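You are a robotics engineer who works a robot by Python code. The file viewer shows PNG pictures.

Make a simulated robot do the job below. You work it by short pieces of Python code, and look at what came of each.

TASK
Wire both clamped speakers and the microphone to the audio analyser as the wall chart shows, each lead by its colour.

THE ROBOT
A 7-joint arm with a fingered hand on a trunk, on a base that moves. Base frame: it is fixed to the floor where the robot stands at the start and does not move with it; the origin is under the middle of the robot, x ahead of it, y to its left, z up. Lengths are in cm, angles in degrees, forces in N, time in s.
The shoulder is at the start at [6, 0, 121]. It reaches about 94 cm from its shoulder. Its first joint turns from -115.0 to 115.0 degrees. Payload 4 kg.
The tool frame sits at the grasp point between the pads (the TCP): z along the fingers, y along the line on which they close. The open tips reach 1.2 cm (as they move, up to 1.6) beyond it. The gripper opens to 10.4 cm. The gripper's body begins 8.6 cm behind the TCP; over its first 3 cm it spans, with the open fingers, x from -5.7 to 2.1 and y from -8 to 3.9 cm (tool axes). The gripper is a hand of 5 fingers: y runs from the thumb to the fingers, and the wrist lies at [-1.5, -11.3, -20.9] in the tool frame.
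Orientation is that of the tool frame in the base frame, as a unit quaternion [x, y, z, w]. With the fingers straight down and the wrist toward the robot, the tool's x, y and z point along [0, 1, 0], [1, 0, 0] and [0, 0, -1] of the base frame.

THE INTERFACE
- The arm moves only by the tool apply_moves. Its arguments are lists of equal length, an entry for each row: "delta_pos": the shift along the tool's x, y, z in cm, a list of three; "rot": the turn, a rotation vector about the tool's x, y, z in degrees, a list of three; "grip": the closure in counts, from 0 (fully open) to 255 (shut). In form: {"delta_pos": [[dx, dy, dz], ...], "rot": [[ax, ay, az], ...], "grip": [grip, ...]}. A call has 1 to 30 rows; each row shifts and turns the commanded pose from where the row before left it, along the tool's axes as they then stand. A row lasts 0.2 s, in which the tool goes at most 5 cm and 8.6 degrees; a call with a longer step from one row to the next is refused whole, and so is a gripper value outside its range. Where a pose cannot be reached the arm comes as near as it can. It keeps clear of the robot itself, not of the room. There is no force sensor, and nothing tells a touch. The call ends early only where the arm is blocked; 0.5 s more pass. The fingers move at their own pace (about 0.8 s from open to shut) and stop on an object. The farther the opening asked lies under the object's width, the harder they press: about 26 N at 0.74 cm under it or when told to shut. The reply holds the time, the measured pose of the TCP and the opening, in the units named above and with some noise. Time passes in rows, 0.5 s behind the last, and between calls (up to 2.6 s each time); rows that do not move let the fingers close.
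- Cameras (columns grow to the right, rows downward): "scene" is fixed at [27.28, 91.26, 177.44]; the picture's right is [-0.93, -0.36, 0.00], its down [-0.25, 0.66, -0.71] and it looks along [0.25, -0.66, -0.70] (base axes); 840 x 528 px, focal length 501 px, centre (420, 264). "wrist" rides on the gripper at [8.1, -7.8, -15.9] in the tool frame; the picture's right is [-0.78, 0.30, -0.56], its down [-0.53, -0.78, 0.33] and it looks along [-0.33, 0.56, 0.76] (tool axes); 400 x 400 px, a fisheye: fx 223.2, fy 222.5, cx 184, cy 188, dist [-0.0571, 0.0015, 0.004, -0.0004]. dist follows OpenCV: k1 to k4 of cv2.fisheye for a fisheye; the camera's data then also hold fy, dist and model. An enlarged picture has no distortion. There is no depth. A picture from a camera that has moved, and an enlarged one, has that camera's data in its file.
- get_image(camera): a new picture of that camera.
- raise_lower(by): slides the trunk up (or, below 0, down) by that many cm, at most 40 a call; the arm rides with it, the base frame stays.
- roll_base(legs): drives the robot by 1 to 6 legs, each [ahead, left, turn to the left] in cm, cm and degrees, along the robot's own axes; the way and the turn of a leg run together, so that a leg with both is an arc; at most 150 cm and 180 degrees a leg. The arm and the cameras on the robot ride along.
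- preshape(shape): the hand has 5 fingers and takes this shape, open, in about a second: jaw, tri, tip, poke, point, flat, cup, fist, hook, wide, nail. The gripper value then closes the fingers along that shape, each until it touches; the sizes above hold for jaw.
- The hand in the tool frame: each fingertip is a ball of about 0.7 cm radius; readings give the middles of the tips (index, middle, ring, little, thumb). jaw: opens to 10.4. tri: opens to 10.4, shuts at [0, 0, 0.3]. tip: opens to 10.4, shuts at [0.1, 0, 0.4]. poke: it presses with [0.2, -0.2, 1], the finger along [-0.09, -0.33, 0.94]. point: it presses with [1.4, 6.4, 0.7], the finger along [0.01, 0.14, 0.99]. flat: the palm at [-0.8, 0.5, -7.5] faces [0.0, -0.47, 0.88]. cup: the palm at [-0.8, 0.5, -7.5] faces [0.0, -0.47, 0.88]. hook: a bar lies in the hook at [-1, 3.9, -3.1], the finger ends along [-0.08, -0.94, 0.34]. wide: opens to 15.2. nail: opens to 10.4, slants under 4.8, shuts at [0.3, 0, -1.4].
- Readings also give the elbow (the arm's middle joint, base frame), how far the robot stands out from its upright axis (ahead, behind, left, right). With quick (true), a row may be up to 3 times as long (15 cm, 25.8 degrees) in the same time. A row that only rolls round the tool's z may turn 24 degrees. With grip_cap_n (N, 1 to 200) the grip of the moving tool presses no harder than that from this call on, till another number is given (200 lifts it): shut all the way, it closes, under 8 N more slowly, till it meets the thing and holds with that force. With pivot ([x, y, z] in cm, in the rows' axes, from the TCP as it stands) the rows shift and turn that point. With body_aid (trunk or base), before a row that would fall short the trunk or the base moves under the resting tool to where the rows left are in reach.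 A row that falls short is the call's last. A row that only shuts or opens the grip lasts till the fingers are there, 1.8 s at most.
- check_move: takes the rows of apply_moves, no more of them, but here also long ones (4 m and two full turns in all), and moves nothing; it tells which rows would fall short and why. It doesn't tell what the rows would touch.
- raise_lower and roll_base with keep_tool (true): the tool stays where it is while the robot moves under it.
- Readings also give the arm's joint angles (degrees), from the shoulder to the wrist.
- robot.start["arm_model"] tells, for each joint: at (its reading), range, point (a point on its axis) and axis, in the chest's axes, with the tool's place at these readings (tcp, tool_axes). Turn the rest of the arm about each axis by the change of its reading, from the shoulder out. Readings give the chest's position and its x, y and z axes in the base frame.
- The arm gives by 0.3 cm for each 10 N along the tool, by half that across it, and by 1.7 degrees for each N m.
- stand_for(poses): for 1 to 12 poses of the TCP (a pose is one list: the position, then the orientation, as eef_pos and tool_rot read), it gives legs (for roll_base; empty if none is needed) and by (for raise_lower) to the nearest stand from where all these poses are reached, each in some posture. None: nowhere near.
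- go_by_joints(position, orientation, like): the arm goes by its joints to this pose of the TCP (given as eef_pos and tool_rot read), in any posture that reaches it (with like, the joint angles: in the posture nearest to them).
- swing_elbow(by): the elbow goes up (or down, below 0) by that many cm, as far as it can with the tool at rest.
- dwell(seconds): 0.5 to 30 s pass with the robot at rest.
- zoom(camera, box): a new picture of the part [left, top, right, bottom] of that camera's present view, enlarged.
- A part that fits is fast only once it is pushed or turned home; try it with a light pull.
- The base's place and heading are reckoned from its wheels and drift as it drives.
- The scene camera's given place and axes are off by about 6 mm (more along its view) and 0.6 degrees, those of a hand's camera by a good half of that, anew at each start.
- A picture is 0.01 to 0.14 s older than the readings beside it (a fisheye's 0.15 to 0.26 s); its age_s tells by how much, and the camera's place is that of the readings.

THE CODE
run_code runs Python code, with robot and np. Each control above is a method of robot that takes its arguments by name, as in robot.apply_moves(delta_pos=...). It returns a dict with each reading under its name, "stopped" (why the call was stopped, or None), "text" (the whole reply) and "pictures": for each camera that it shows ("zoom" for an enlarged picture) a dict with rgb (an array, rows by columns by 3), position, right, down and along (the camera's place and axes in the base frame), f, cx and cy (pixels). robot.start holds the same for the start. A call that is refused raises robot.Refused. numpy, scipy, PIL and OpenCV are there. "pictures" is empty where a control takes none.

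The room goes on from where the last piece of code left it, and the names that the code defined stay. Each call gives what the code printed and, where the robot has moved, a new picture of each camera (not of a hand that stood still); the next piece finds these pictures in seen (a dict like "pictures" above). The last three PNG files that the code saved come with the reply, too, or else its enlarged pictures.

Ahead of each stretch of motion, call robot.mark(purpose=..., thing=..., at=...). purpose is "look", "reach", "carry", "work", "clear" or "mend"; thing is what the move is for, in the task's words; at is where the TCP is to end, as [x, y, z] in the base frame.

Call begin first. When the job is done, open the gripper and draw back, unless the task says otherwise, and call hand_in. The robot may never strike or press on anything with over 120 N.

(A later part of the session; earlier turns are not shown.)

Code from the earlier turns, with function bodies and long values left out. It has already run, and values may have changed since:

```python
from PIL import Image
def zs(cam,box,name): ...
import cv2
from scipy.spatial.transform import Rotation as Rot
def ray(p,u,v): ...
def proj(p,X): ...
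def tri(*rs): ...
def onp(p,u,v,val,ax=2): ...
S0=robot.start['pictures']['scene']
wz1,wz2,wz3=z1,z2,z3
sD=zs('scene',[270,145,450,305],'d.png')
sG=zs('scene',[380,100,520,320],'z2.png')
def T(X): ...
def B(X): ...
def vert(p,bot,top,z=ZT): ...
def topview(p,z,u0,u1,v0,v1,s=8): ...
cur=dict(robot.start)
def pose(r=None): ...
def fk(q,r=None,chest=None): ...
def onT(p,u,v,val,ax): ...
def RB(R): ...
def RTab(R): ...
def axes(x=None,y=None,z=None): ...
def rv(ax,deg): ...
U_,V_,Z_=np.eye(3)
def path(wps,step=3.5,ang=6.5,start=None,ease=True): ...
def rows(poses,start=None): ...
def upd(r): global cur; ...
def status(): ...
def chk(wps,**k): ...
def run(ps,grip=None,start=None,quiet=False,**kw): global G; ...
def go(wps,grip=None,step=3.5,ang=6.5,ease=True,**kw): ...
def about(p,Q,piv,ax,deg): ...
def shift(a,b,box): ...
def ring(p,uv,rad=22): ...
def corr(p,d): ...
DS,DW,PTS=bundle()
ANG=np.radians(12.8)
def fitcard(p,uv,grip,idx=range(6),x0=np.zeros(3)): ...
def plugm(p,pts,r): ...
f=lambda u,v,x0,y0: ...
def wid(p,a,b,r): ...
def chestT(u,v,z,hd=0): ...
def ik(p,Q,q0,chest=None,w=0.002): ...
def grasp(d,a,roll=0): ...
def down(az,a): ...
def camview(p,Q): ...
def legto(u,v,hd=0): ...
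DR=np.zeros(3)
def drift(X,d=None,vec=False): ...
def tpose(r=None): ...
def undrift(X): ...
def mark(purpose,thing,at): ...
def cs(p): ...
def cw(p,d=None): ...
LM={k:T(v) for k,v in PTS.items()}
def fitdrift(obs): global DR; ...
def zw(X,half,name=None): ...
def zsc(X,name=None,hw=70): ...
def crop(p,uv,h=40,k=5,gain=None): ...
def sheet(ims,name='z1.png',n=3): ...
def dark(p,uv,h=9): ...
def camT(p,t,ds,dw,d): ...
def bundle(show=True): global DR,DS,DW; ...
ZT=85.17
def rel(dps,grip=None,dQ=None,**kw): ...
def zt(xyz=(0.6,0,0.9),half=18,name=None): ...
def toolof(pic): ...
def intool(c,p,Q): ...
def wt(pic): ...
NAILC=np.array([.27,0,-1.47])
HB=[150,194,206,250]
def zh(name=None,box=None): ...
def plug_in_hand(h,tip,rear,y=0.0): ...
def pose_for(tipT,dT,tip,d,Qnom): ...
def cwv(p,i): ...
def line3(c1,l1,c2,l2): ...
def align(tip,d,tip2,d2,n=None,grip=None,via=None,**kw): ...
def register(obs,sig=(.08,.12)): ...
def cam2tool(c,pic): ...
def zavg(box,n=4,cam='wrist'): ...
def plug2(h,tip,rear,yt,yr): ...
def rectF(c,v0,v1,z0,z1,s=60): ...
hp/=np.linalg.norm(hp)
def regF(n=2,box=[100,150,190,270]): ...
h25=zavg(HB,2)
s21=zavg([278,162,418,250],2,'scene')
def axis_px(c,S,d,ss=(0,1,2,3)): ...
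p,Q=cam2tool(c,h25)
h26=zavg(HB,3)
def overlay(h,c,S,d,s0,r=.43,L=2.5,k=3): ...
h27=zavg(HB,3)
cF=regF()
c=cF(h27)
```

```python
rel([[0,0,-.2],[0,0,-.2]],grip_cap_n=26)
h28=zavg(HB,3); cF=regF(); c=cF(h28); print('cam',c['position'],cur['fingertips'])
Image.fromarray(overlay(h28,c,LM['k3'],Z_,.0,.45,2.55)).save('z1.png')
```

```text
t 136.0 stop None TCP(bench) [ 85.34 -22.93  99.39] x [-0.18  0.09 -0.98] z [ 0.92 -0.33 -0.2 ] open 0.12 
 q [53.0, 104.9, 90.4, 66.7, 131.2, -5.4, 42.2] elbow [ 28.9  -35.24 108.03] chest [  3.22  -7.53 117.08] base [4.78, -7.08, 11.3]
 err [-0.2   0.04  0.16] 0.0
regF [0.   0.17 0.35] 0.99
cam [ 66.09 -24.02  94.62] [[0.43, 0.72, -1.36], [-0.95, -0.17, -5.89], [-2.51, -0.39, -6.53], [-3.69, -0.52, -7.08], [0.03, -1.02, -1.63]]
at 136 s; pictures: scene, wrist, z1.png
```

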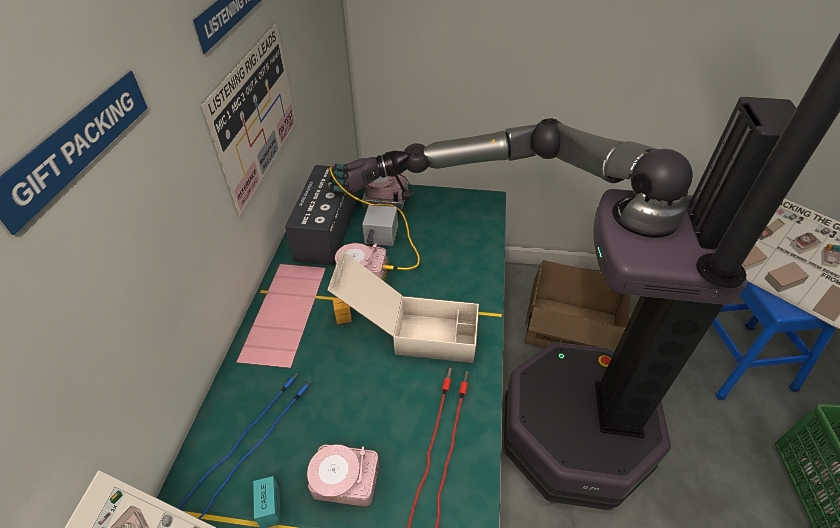

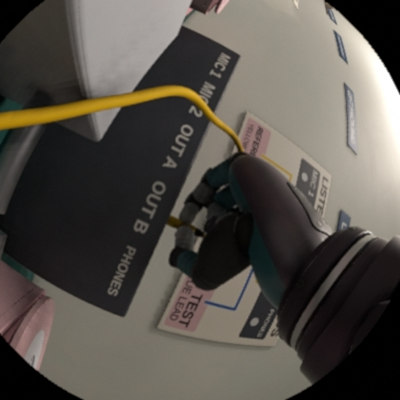

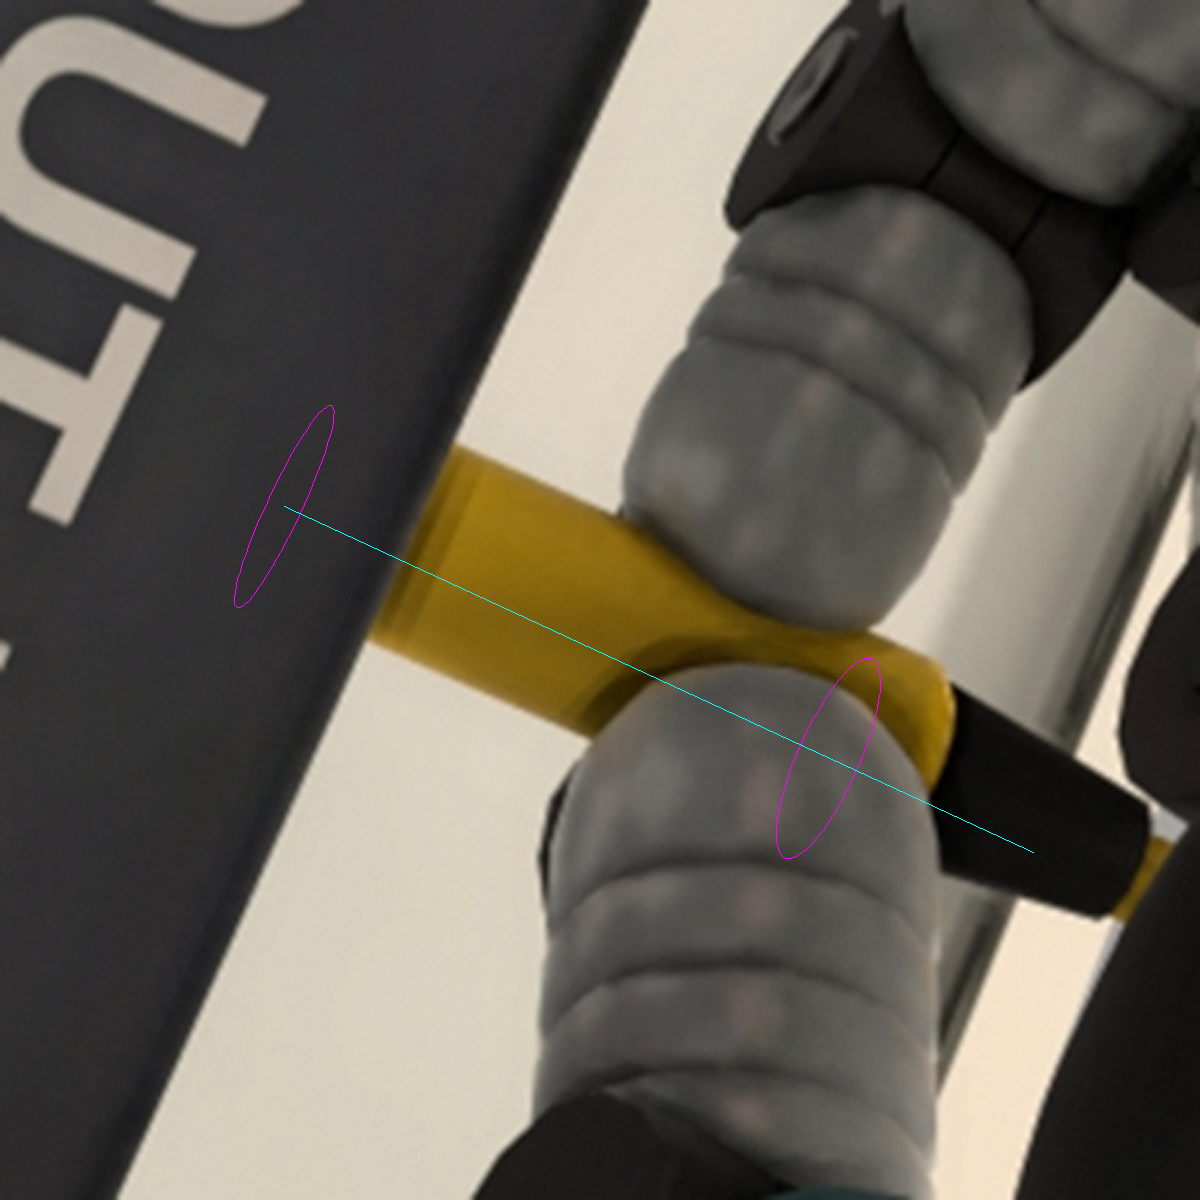

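```python
rel([[0,-.04,-.2],[0,0,-.2]])
h29=zavg(HB,3); cF=regF(); c=cF(h29); print('cam',c['position'],cur['fingertips'])
Image.fromarray(overlay(h29,c,LM['k3'],Z_,.0,.45,2.55)).save('z1.png')
```

```text
t 136.8 stop None TCP(bench) [ 85.21 -22.98  99.08] x [-0.18  0.09 -0.98] z [ 0.92 -0.33 -0.2 ] open 0.11 
 q [52.9, 105.5, 91.0, 66.5, 131.0, -5.6, 41.8] elbow [ 28.61 -35.1  107.7 ] chest [  3.21  -7.48 117.07] base [4.78, -7.08, 11.3]
 err [-0.13 -0.01  0.09] 0.0
regF [0.   0.07 0.08] 0.97
cam [ 65.88 -24.07  94.24] [[0.43, 0.72, -1.36], [-0.95, -0.17, -5.89], [-2.51, -0.39, -6.53], [-3.69, -0.52, -7.08], [-0.07, -0.88, -1.61]]
at 137 s; pictures: scene, wrist, z1.png
```

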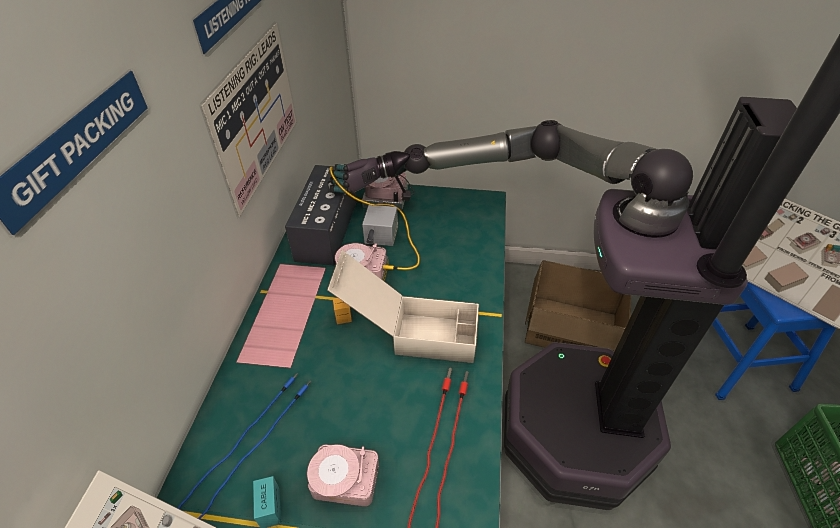

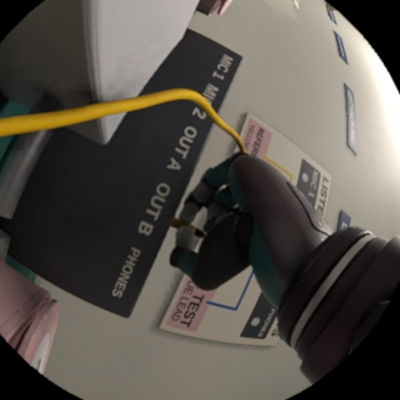

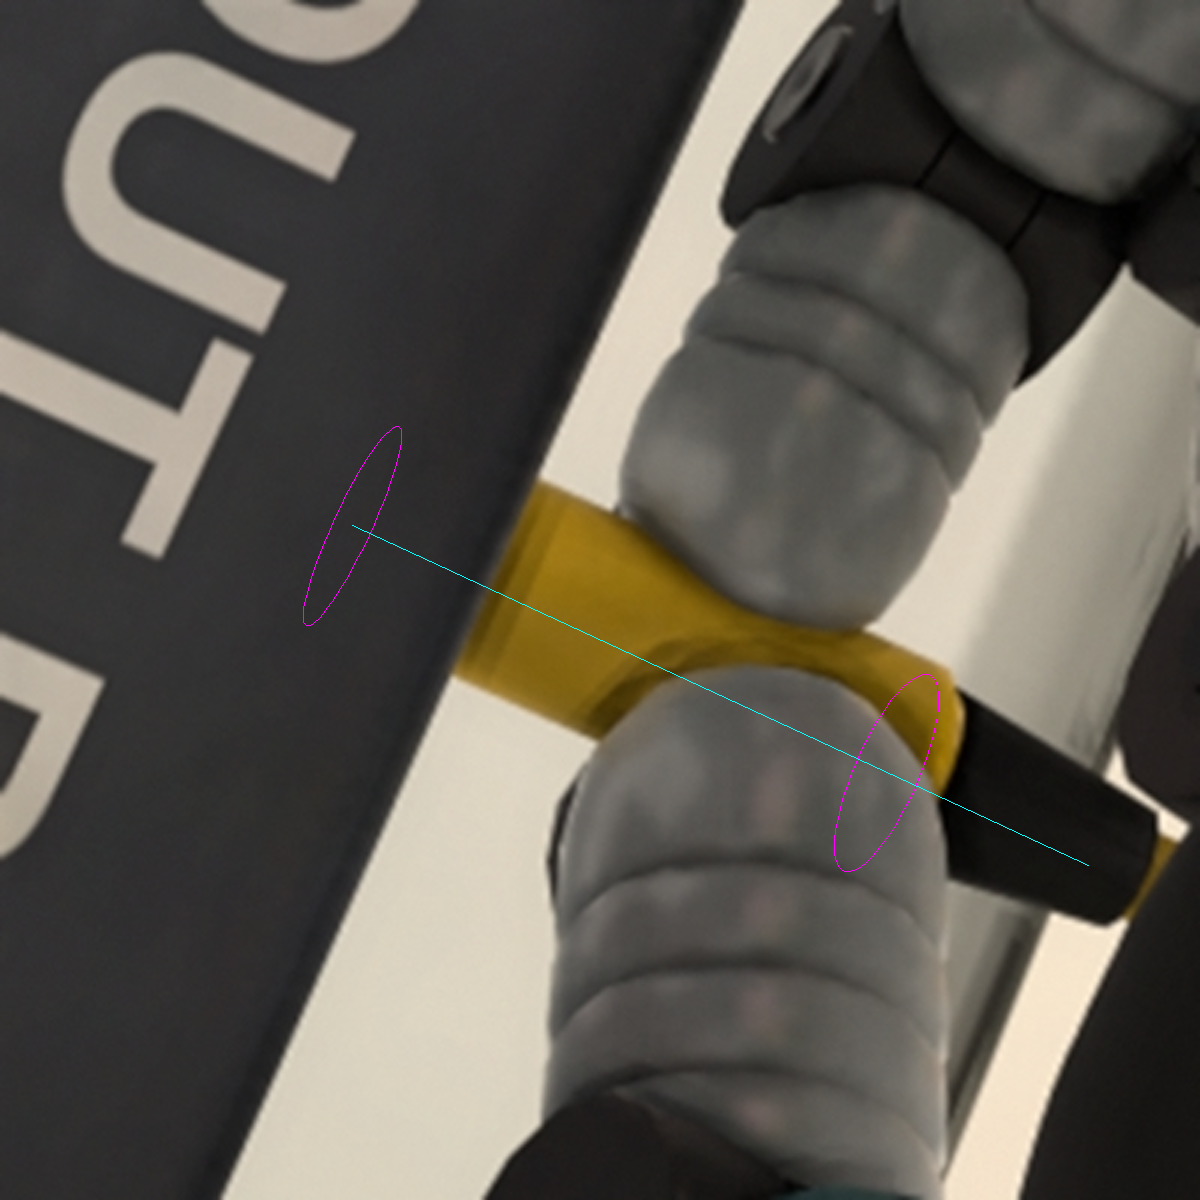

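```python
mark('work','yellow plug in OUT B: press home, light pull',tpose()[0])
rel([[0,0,-.2]])
h30=zavg(HB,2); cF=regF(); c=cF(h30); print('cam',c['position'],cur['fingertips']); a_=overlay(h30,c,LM['k3'],Z_,.0,.45,2.55,2)
rel([[0,0,.4],[0,0,.4],[0,0,.35]])
h31=zavg(HB,2); cF=regF(); c=cF(h31); print('cam',c['position'],cur['fingertips']); b_=overlay(h31,c,LM['k3'],Z_,.0,.45,2.55,2)
Image.fromarray(np.hstack([a_,b_])).save('z1.png')
```

```text
t 137.4 stop None TCP(bench) [ 85.32 -22.83  99.  ] x [-0.18  0.09 -0.98] z [ 0.92 -0.33 -0.2 ] open 0.1 
 q [52.9, 105.8, 91.2, 66.4, 130.9, -5.7, 41.6] elbow [ 28.72 -35.1  107.74] chest [  3.19  -7.47 117.07] base [4.78, -7.08, 11.3]
 err [0.11 0.15 0.12] 0.26
regF [0.   0.15 0.22] 0.98
cam [ 65.94 -24.03  94.17] [[0.43, 0.72, -1.36], [-0.95, -0.17, -5.89], [-2.51, -0.39, -6.53], [-3.69, -0.52, -7.08], [-0.07, -0.88, -1.61]]
t 138.3 stop None TCP(bench) [ 85.47 -22.96  99.17] x [-0.19  0.09 -0.98] z [ 0.92 -0.33 -0.2 ] open 0.1 
 q [53.2, 104.4, 89.9, 67.0, 131.2, -5.3, 42.9] elbow [ 28.58 -35.26 108.41] chest [  3.29  -7.56 116.93] base [4.77, -7.08, 11.3]
 err [ 0.15 -0.13 -0.98] 0.49
regF [0.   0.05 0.13] 0.98
cam [ 65.88 -24.08  94.36] [[0.43, 0.72, -1.36], [-0.95, -0.17, -5.89], [-2.51, -0.39, -6.53], [-3.69, -0.52, -7.08], [0.17, -0.98, -1.65]]
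at 138 s; pictures: scene, wrist, z1.png
```

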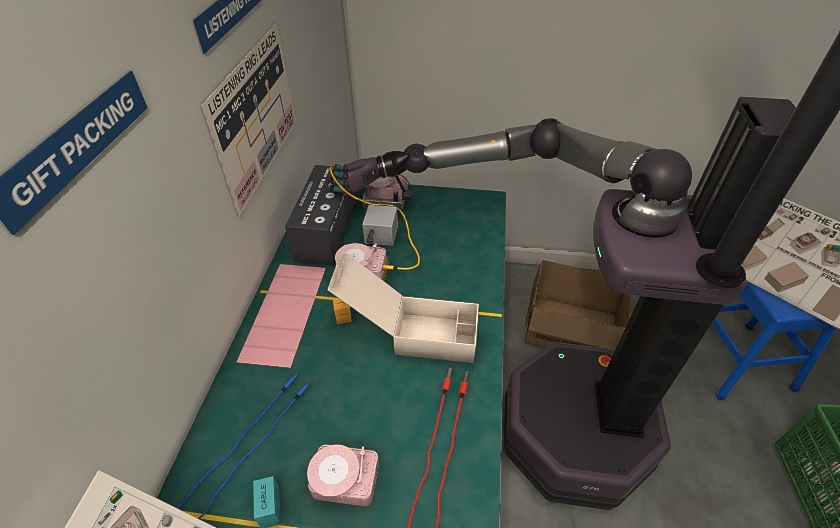

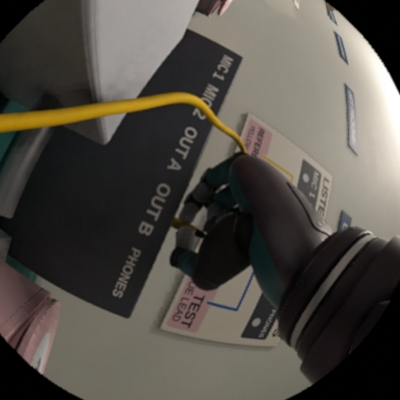

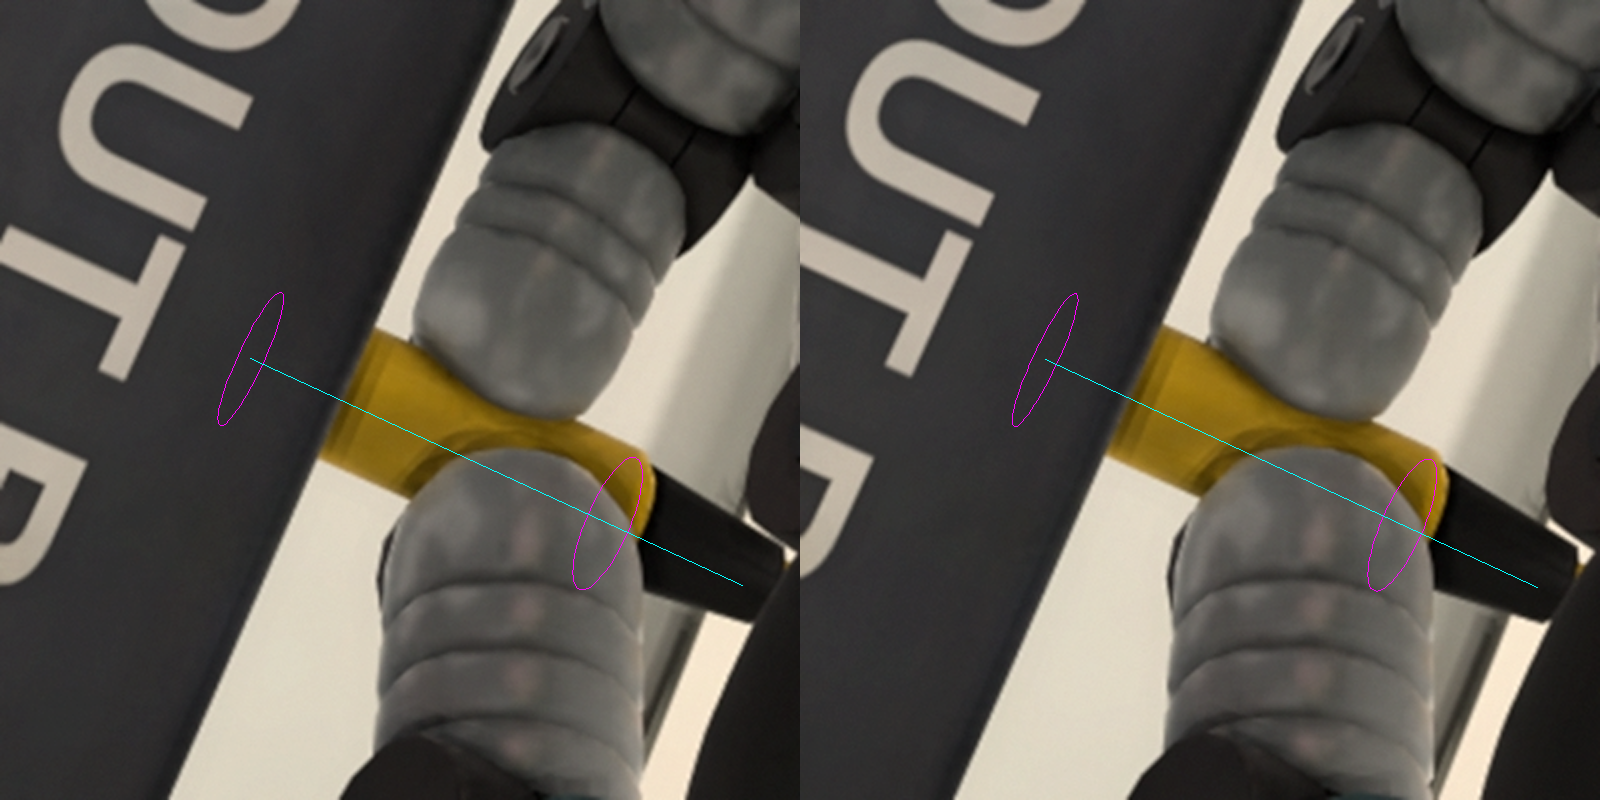

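```python
p,Q=tpose()
mark('clear','yellow plug in OUT B',p-9*hp+[0,0,6])
rel([[0,0,-.15],[0,0,0]],grip=[255,200],quiet=True)
p,Q=tpose()
Qup=rv(Q.apply([0,1,0]),-18)*Q
go([(p-2.5*hp+[0,0,.4],Q),(p-9*hp+[0,-1,5],Qup)],step=1.8,ang=5)
s22=zavg([290,150,430,238],2,'scene'); Image.fromarray(s22['rgb']).save('z1.png')
w28=zw(LM['k3']+[0,0,1.5],30,'z2.png')
c0=lambda p:camT(p,'w',None,DW,np.zeros(3))
print('chart',tri(ray(cs(sD),23,238),ray(c0(wz1),71,101)),tri(ray(cs(sG),52,58),ray(c0(wz1),272,252)))
print('back edge',onp(cs(S0),160,495,ZT),onp(cs(S0),255,300,ZT))
```

```text
t 142.3 stop None TCP(bench) [ 77.01 -20.95 104.02] x [ 0.11 -0.02 -0.99] z [ 0.93 -0.34  0.11] open 2.22 
 q [65.5, 101.6, 78.2, 89.4, 103.7, 19.3, 61.9] elbow [ 22.24 -39.59 110.39] chest [  3.27  -7.52 117.16] base [4.78, -7.08, 11.3]
 err [-0.04  0.03 -0.08] 0.3
chart (array([ 98.88,   2.67, 104.14]), [0.99, 0.99]) (array([ 98.56, -38.25, 105.98]), [0.31, 0.31])
back edge [97.83 56.67 85.17] [97.62 10.02 85.17]
at 142 s; pictures: scene, wrist, z1.png, z2.png
```

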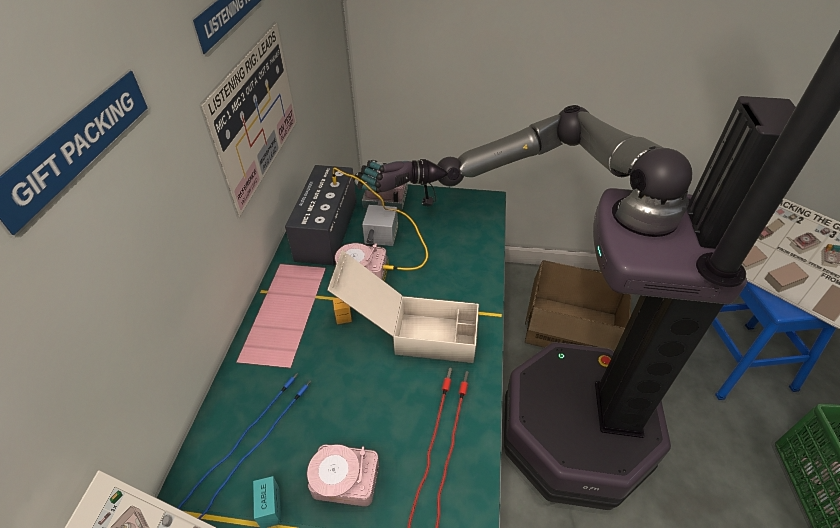

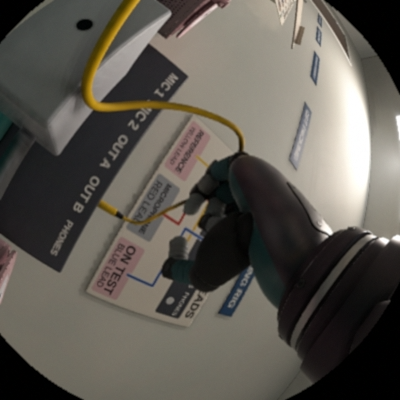

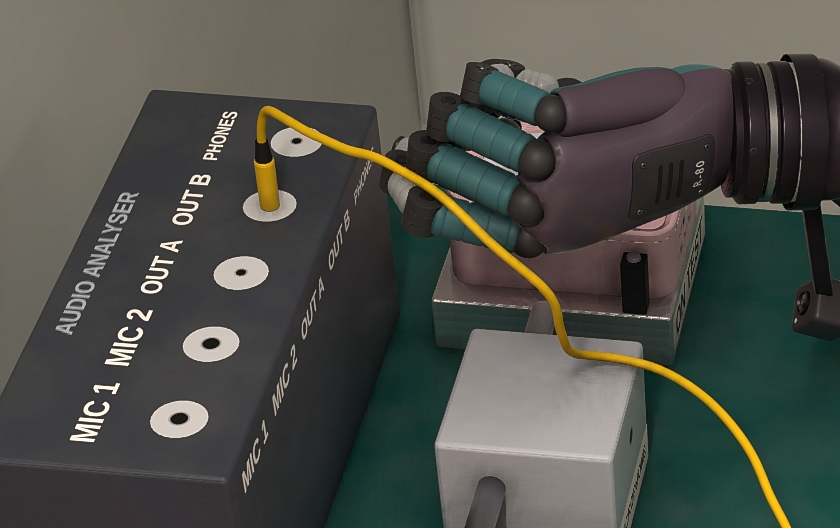

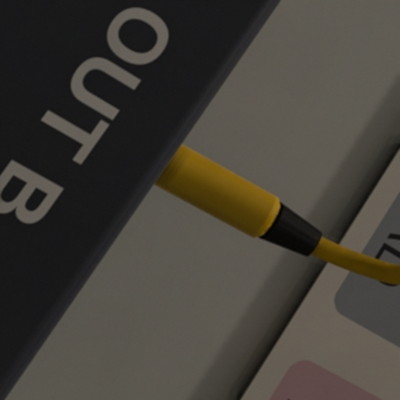

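```python
dB=np.array([-.38,-.925,0]); QB=grasp(dB,3)
p,Q=tpose()
Q1=rv(Q.apply([0,1,0]),55)*Q
print(Q1.as_matrix().T)
wps=[(np.array([73,-26,104.]),Q1),(np.array([62,-21,107.]),grasp(rv(Z_,10).apply(-U_),12)),(np.array([52,-8,106.]),QB)]
r=chk(wps)
pB=np.array([81.9,31.5,ZT+.8])-QB.apply(NAILC)
for ch in [(27,25,135),(30,25,133),(30,18,133),(30,32,133)]:
    c=chestT(*ch); q,e=ik(pB,QB,[10,60,20,60,130,-85,30],c); pts=T(fk(q,chest=c)[2]); print(ch,q.round(),round(e,2),'wrist',pts[5],'elbow',pts[3])
```

```text
[[-0.7   0.27 -0.66]
 [ 0.34  0.94  0.02]
 [ 0.63 -0.21 -0.75]]
30 every row is in reach
fingertips at the last pose, as now bent (base frame): [[51.2, 3.4, 107.4], [53.6, 4.2, 110.7], [54.2, 5.8, 111.5], [54.5, 6.9, 112.0], [54.9, 2.7, 107.5]]
(27, 25, 135) [  3. 103.  27.  30. 164. -84.  30.] 0.0 wrist [ 93.45  29.76 105.31] elbow [ 66.98  23.16 127.23]
(30, 25, 133) [  7.  95.  26.  48. 164. -76.  32.] 0.0 wrist [ 93.46  29.76 105.3 ] elbow [ 70.56  20.87 130.23]
(30, 18, 133) [  0.  97.  30.  44. 164. -77.  38.] 0.0 wrist [ 93.46  29.75 105.3 ] elbow [ 70.68  17.78 129.02]
(30, 32, 133) [ 12.  94.  23.  48. 164. -77.  26.] 0.0 wrist [ 93.45  29.76 105.31] elbow [ 70.02  24.49 130.76]
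at 142 s; pictures: scene, wrist
```

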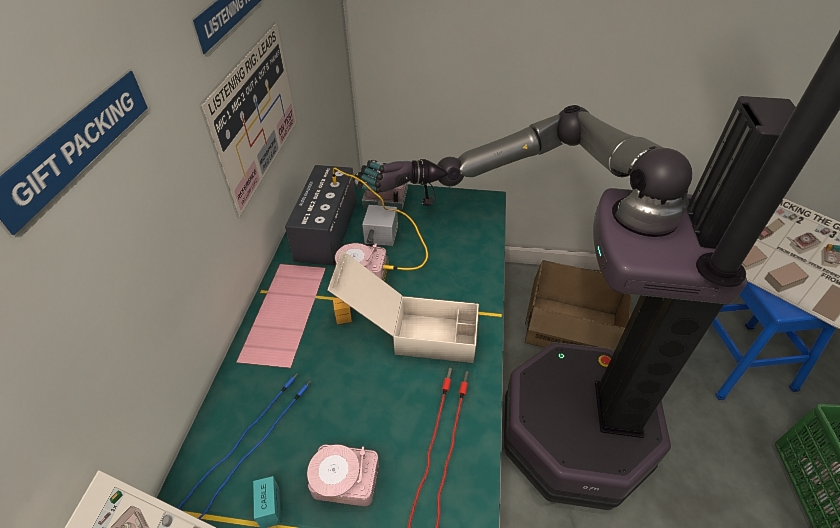

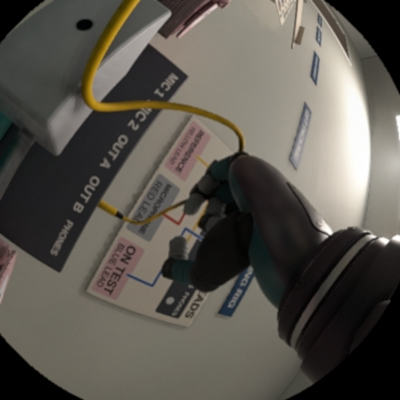

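```python
mark('clear','yellow lead',wps[1][0])
go(wps[:2],step=2.8,ang=7)
s23=zavg([290,140,500,290],1,'scene'); Image.fromarray(s23['rgb']).save('z1.png')
```

```text
t 147.5 stop None TCP(bench) [ 61.91 -21.02 107.06] x [-0.96 -0.17  0.21] z [-0.21 -0.03 -0.98] open 2.3 
 q [39.3, 75.3, 74.8, 38.9, 146.4, -109.1, 87.8] elbow [ 34.59 -29.94 125.96] chest [  3.31  -7.49 117.18] base [4.77, -7.08, 11.3]
 err [-0.09 -0.02  0.06] 0.41
at 147 s; pictures: scene, wrist, z1.png
```

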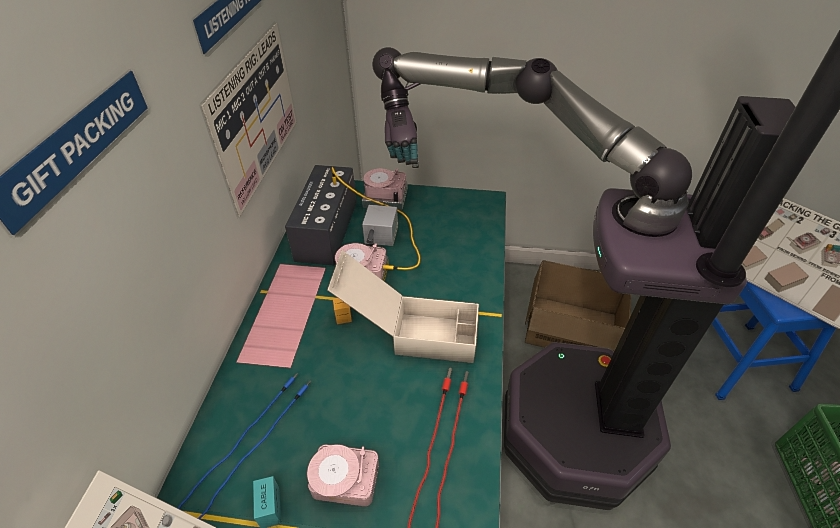

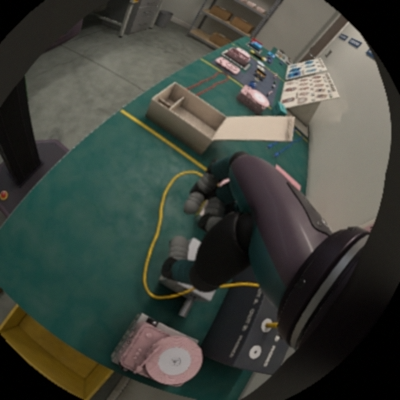

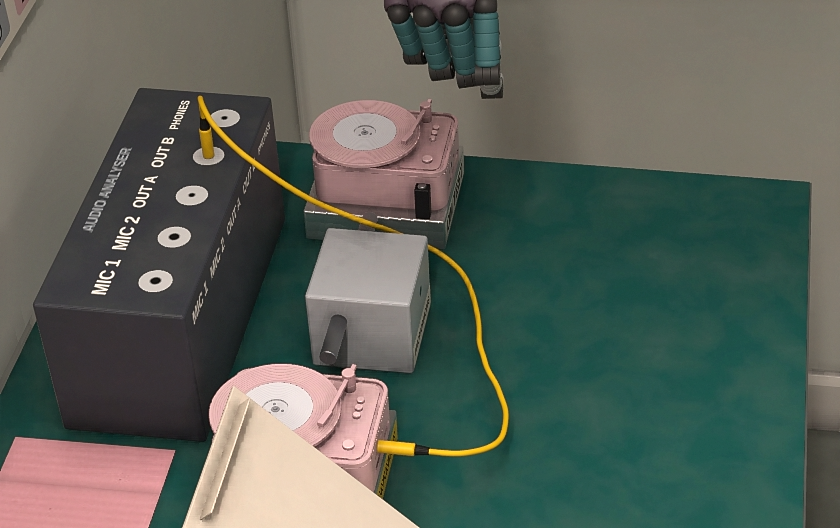

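```python
QB=grasp(dB,0)
mark('reach','blue lead, first plug',[78,28,122])
go([(np.array([51,3,105.]),QB)],grip=215,ang=7)
upd(robot.raise_lower(by=17))
def drive(u,v,hd=None,**kw):
    x,y,h=cur['robot x, y, heading']; t=B(undrift([u,v,0]))[:2]-[x,y]
    l=Rot.from_euler('z',-h,degrees=True).apply([*t,0]); dh=0 if hd is None else hd-DR[2]+np.degrees(ANG)-h
    r=upd(robot.roll_base(legs=[[round(l[0],1),round(l[1],1),round(dh,1)]],**kw)); status(); return r
r=drive(29,18)
W30=robot.get_image(camera='wrist')['pictures']['wrist']
```

```text
t 150.2 stop None TCP(bench) [ 50.93   3.26 104.8 ] x [-0.38 -0.92 -0.  ] z [ 0.01  0.   -1.  ] open 1.61 
 q [30.2, 72.6, 83.6, 78.2, 142.6, -100.6, 70.6] elbow [ 37.41 -25.23 127.52] chest [  3.34  -7.33 116.89] base [4.77, -7.08, 11.3]
 err [-0.07  0.26 -0.2 ] 0.39
t 155.2 stop None TCP(bench) [ 78.11  29.08 121.79] x [-0.38 -0.92  0.  ] z [ 0. -0. -1.] open 1.61 
 q [30.5, 72.6, 84.0, 78.5, 142.6, -100.9, 70.9] elbow [ 64.64  -0.03 144.4 ] chest [ 30.97  18.41 133.88] base [25.9, 24.58, 11.0]
at 155 s; pictures: scene, wrist
```

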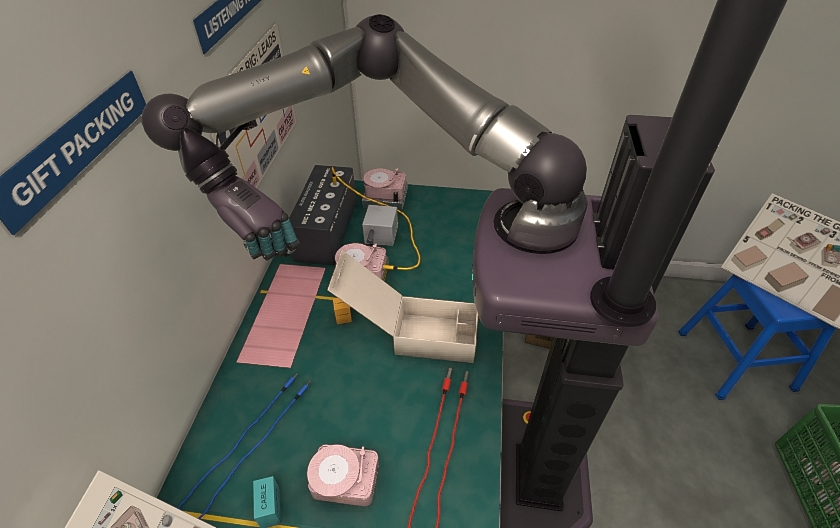

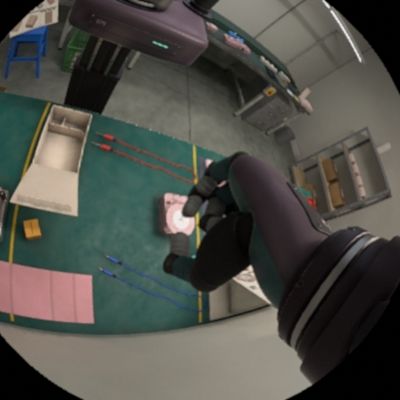

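```python
w30a=zavg([85,235,145,295],1); w30b=zavg([80,110,140,170],1); w30c=zavg([0,175,60,235],1)
for w in (w30a,w30b,w30c): print({k:proj(cw(w),LM[k]).round().tolist() for k in('blue1','blue2','red1','red2','rB')})
sheet([crop(w,(200,200),200,1.5) for w in (w30a,w30b,w30c)],'z1.png')
sB2=zavg([230,350,370,438],2,'scene'); sR2=zavg([380,345,520,433],2,'scene')
Image.fromarray(np.hstack([crop(sB2,(380,210),70,5),crop(sR2,(450,230),100,3.5)])).save('z2.png')
```

```text
{'blue1': [167.0, 214.0], 'blue2': [207.0, 132.0], 'red1': [170.0, -466.0], 'red2': [185.0, -520.0], 'rB': [-805.0, -250.0]}
{'blue1': [178.0, 974.0], 'blue2': [221.0, 886.0], 'red1': [182.0, 242.0], 'red2': [198.0, 184.0], 'rB': [-869.0, 474.0]}
{'blue1': [577.0, 417.0], 'blue2': [604.0, 363.0], 'red1': [580.0, -30.0], 'red2': [589.0, -66.0], 'rB': [-62.0, 112.0]}
at 155 s; pictures: z1.png, z2.png
```

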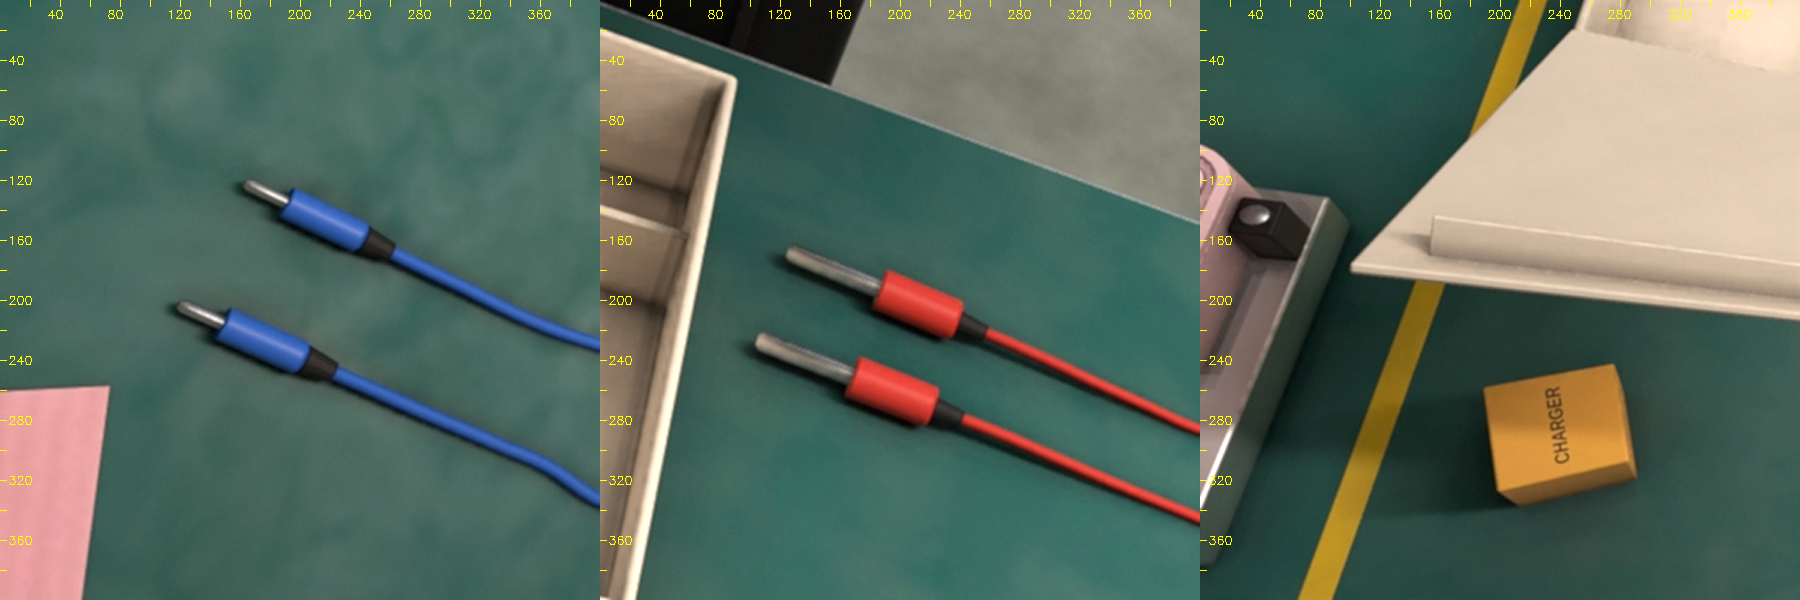

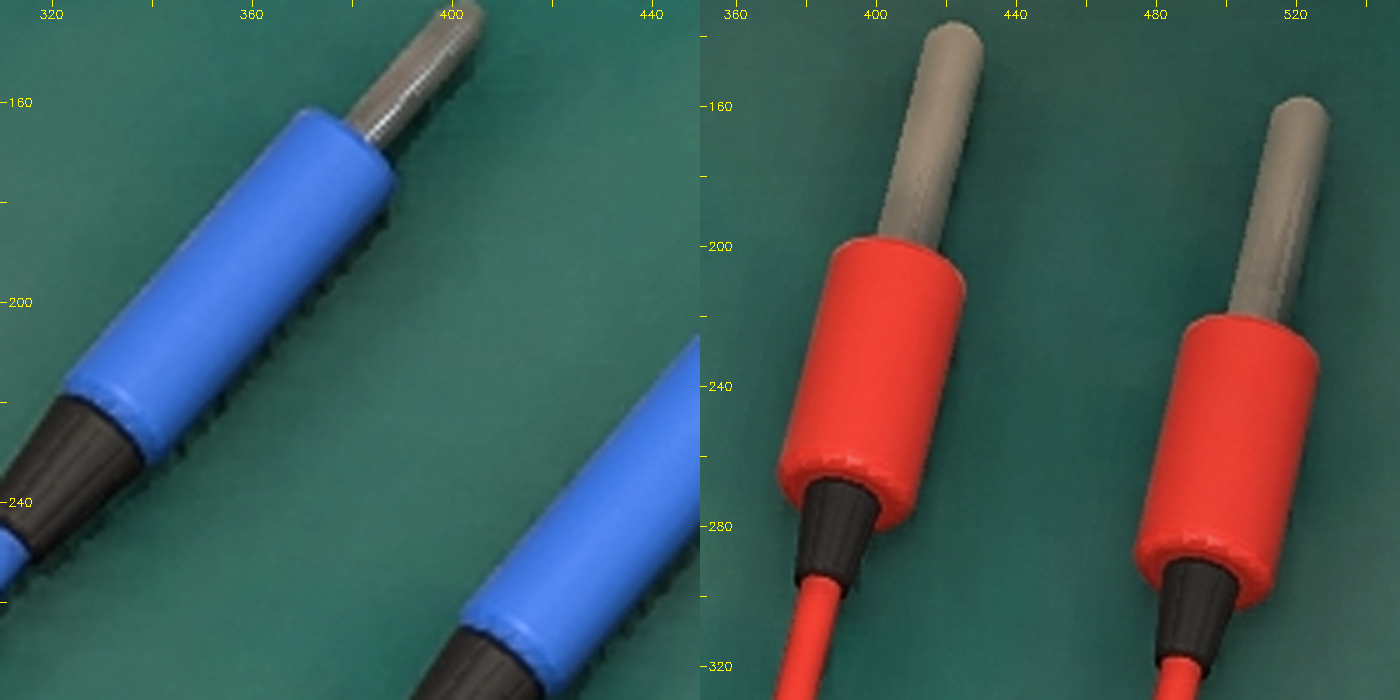

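```python
c=cs(sB2); LM['b1tip']=onp(c,404.5,141,85.62); LM['b2tip']=onp(c,483.3,185.7,85.62); b1r=onp(c,332,224,85.62)
c=cs(sR2); LM['r1tip']=onp(c,424,137,85.87); LM['r2tip']=onp(c,522,158.5,85.87); r1r=onp(c,391.5,268,85.87); r2r=onp(c,494,291,85.87)
fitdrift([(w30a,LM['b1tip'],(119,204),1),(w30a,LM['b2tip'],(163,122.5),1),(w30b,LM['r1tip'],(105,226),1),(w30b,LM['r2tip'],(125,168.5),1)])
status()
c=cw(w30a); tipB=onp(c,119,204,85.62); rearB=onp(c,201,238,85.62); dB=(tipB-rearB)/np.linalg.norm(tipB-rearB); print(tipB,dB,(LM['b1tip']-b1r)/np.linalg.norm(LM['b1tip']-b1r),np.linalg.norm(tipB-rearB))
QB=grasp(dB,0); pB=tipB-3.1*dB; pB[2]=ZT+.95; pB=pB-QB.apply(NAILC)-.1*QB.apply([0,1,0])
print(pB,'wrist',pB+QB.apply([-1.5,-11.36,-20.9]))
wps=[(pB+[-1.5,-.5,12],QB),(pB+[0,0,2.2],QB)]
r=chk(wps)
```

```text
drift [-1.04 -1.27  1.22] res [-0.1  1.3  0.7  1.4 -0.2 -1.3  0.7 -2.3]
t 155.2 stop None TCP(bench) [ 77.39  28.57 121.79] x [-0.38 -0.93  0.  ] z [ 0. -0. -1.] open 1.61 
 q [30.5, 72.6, 84.0, 78.5, 142.6, -100.9, 70.9] elbow [ 64.64  -0.03 144.4 ] chest [ 30.97  18.41 133.88] base [25.9, 24.58, 11.0]
[80.77 29.11 85.62] [-0.37 -0.93  0.  ] [-0.38 -0.92  0.  ] 3.8470153399099787
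[82.1  32.21 84.65] wrist [ 93.22  29.45 105.55]
13 every row is in reach
fingertips at the last pose, as now bent (base frame): [[73.3, 49.3, 88.3], [75.3, 50.2, 91.6], [75.9, 51.7, 92.4], [76.2, 52.9, 93.1], [76.3, 48.8, 88.4]]
at 155 s; pictures: scene, wrist
```

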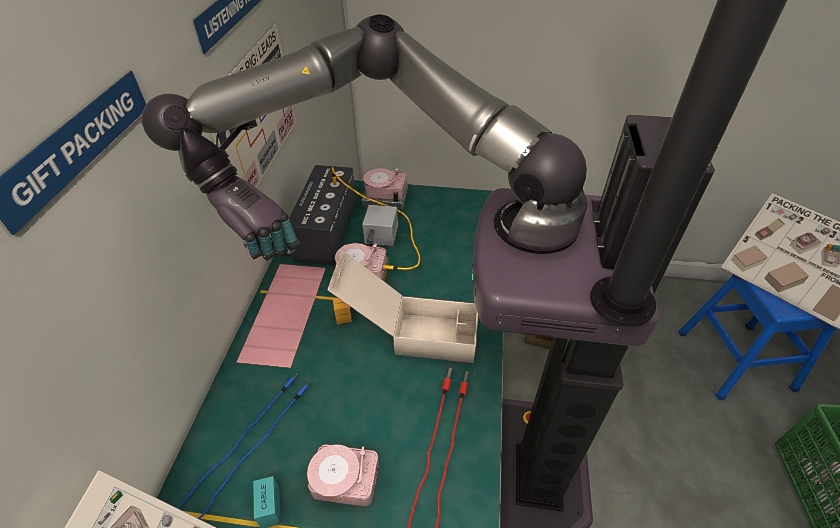

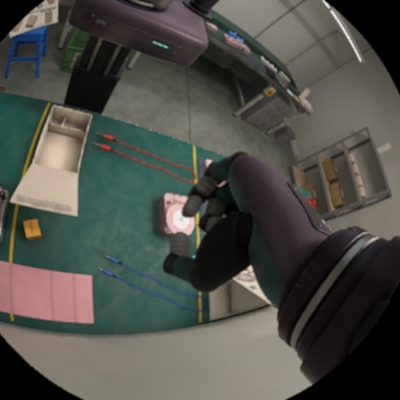

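```python
mark('reach','blue lead, first plug',pB)
go(wps,step=3.2,grip=217,grip_cap_n=5)
h32=zavg([140,185,220,265],2); c=cw(h32); p,Q=tpose(); FT=Q.apply(cur['fingertips'])+p
print(FT[[0,4]],proj(c,np.array([tipB,tipB-3.9*dB])))
Image.fromarray(crop(h32,(200,200),200,2)).save('z1.png')
s=zsc(p+[4,0,10],'z2.png',110)
```

```text
t 159.0 stop None TCP(bench) [82.14 32.16 87.  ] x [-0.37 -0.93  0.  ] z [ 0.   -0.01 -1.  ] open 1.61 
 q [10.4, 105.6, 66.3, 45.3, 125.8, -84.7, 49.0] elbow [ 69.62  10.89 124.44] chest [ 30.48  18.15 133.72] base [25.91, 24.4, 11.1]
 err [ 0.04 -0.04  0.15] 0.44
[[80.65 32.46 88.36]
 [83.42 31.3  88.51]] [[ 17.99 136.28]
 [181.49 231.21]]
at 159 s; pictures: scene, wrist, z1.png, z2.png
```

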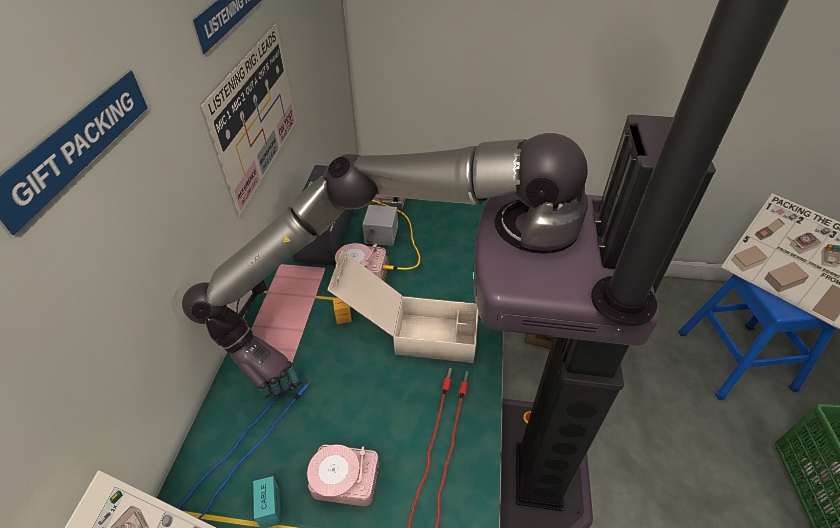

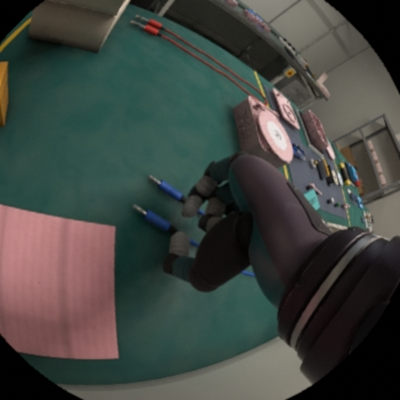

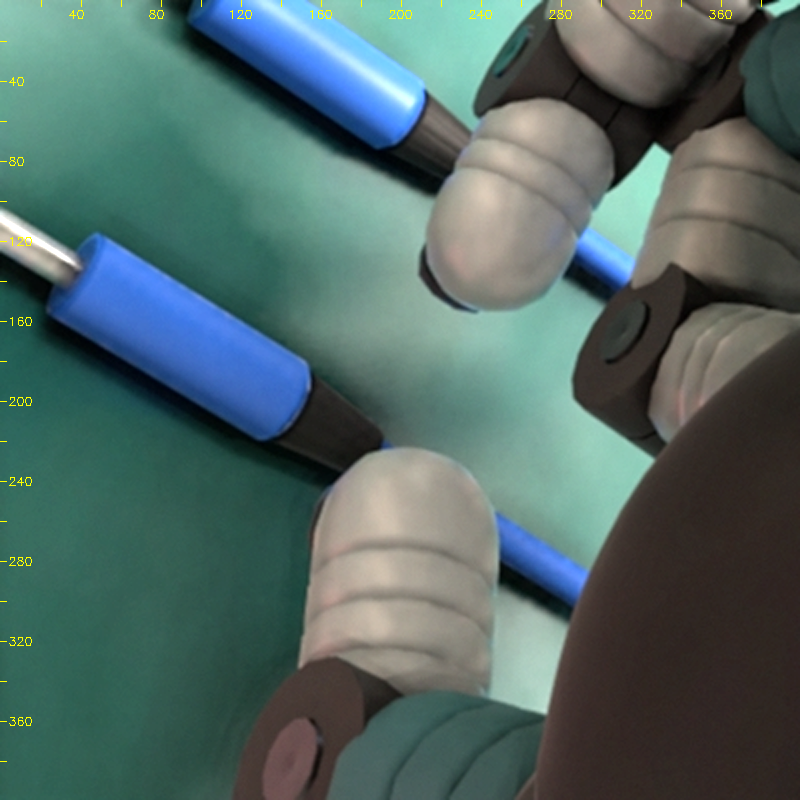

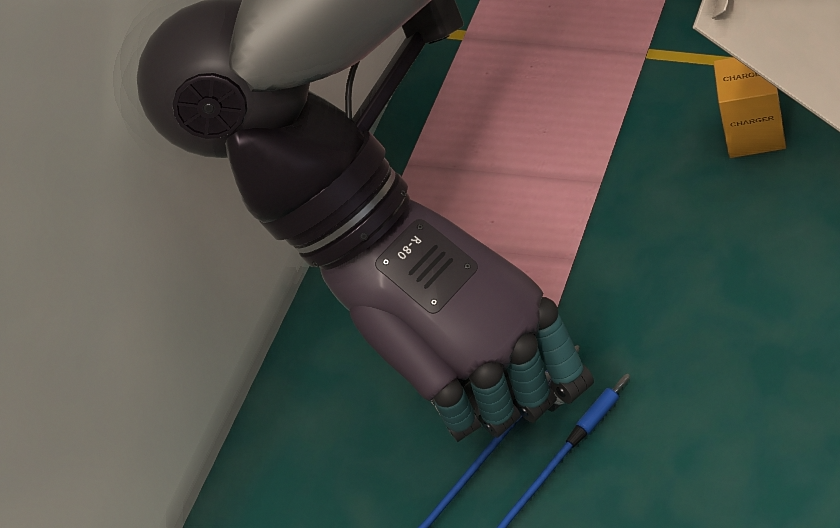

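```python
print(cur['text'])
h33=zavg([120,165,200,245],2); w33=zavg([120,5,180,60],1)
sheet([crop(h33,(200,200),200,2),crop(w33,(200,200),200,2)],'z1.png',2)
c=cw(h33); print(proj(c,np.array([LM['b1tip'],LM['b2tip']])),proj(cw(w33),np.array([LM['r1tip'],LM['r2tip']])))
p,Q=tpose(); s=cs(zsc(p+[4,0,10],None,110)); print(proj(s,p+Q.apply([[-1.5,-11.36,-20.9],[0.4,2.9,-1.8],[1.3,3.0,-6.8]])))
print(w30a['position'],h32['position'],w30a['age_s'])
```

```text
t: 159.0
eef_pos: [74.77, 49.45, 87.0]
tool_rot: [-0.642, 0.767, -0.003, 0.0]
opening: 1.61
shape: nail
fingertips: [[0.28, 1.48, -1.37], [-0.95, -0.41, -4.68], [-2.53, -0.63, -5.49], [-3.71, -0.8, -6.2], [0.33, -1.52, -1.5]]
joint angles: [10.4, 105.6, 66.3, 45.3, 125.8, -84.7, 49.0]
elbow: [65.48, 26.04, 124.44]
joints allow a turn about the tool's z of: [130.0, -360.0]
trunk travel left (down, up): [-91.9, 7.1]
robot x, y, heading: [25.91, 24.4, 11.1]
stands out: [70.5, 27.6, 27.6, 27.6]
chest position: [25.7, 24.45, 133.72]
chest axes: [[0.9812, 0.1928, -0.0022], [-0.1928, 0.9812, -0.0008], [0.002, 0.0012, 1.0]]
[[117.53 238.85]
 [191.51  92.95]] [[146.76 167.95]
 [165.51 130.18]]
[[248.22  70.05]
 [574.18 377.03]
 [569.93 313.4 ]]
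[ 77.    35.78 137.6 ] [ 81.01  40.15 102.9 ] 0.217
at 159 s; pictures: z1.png
```

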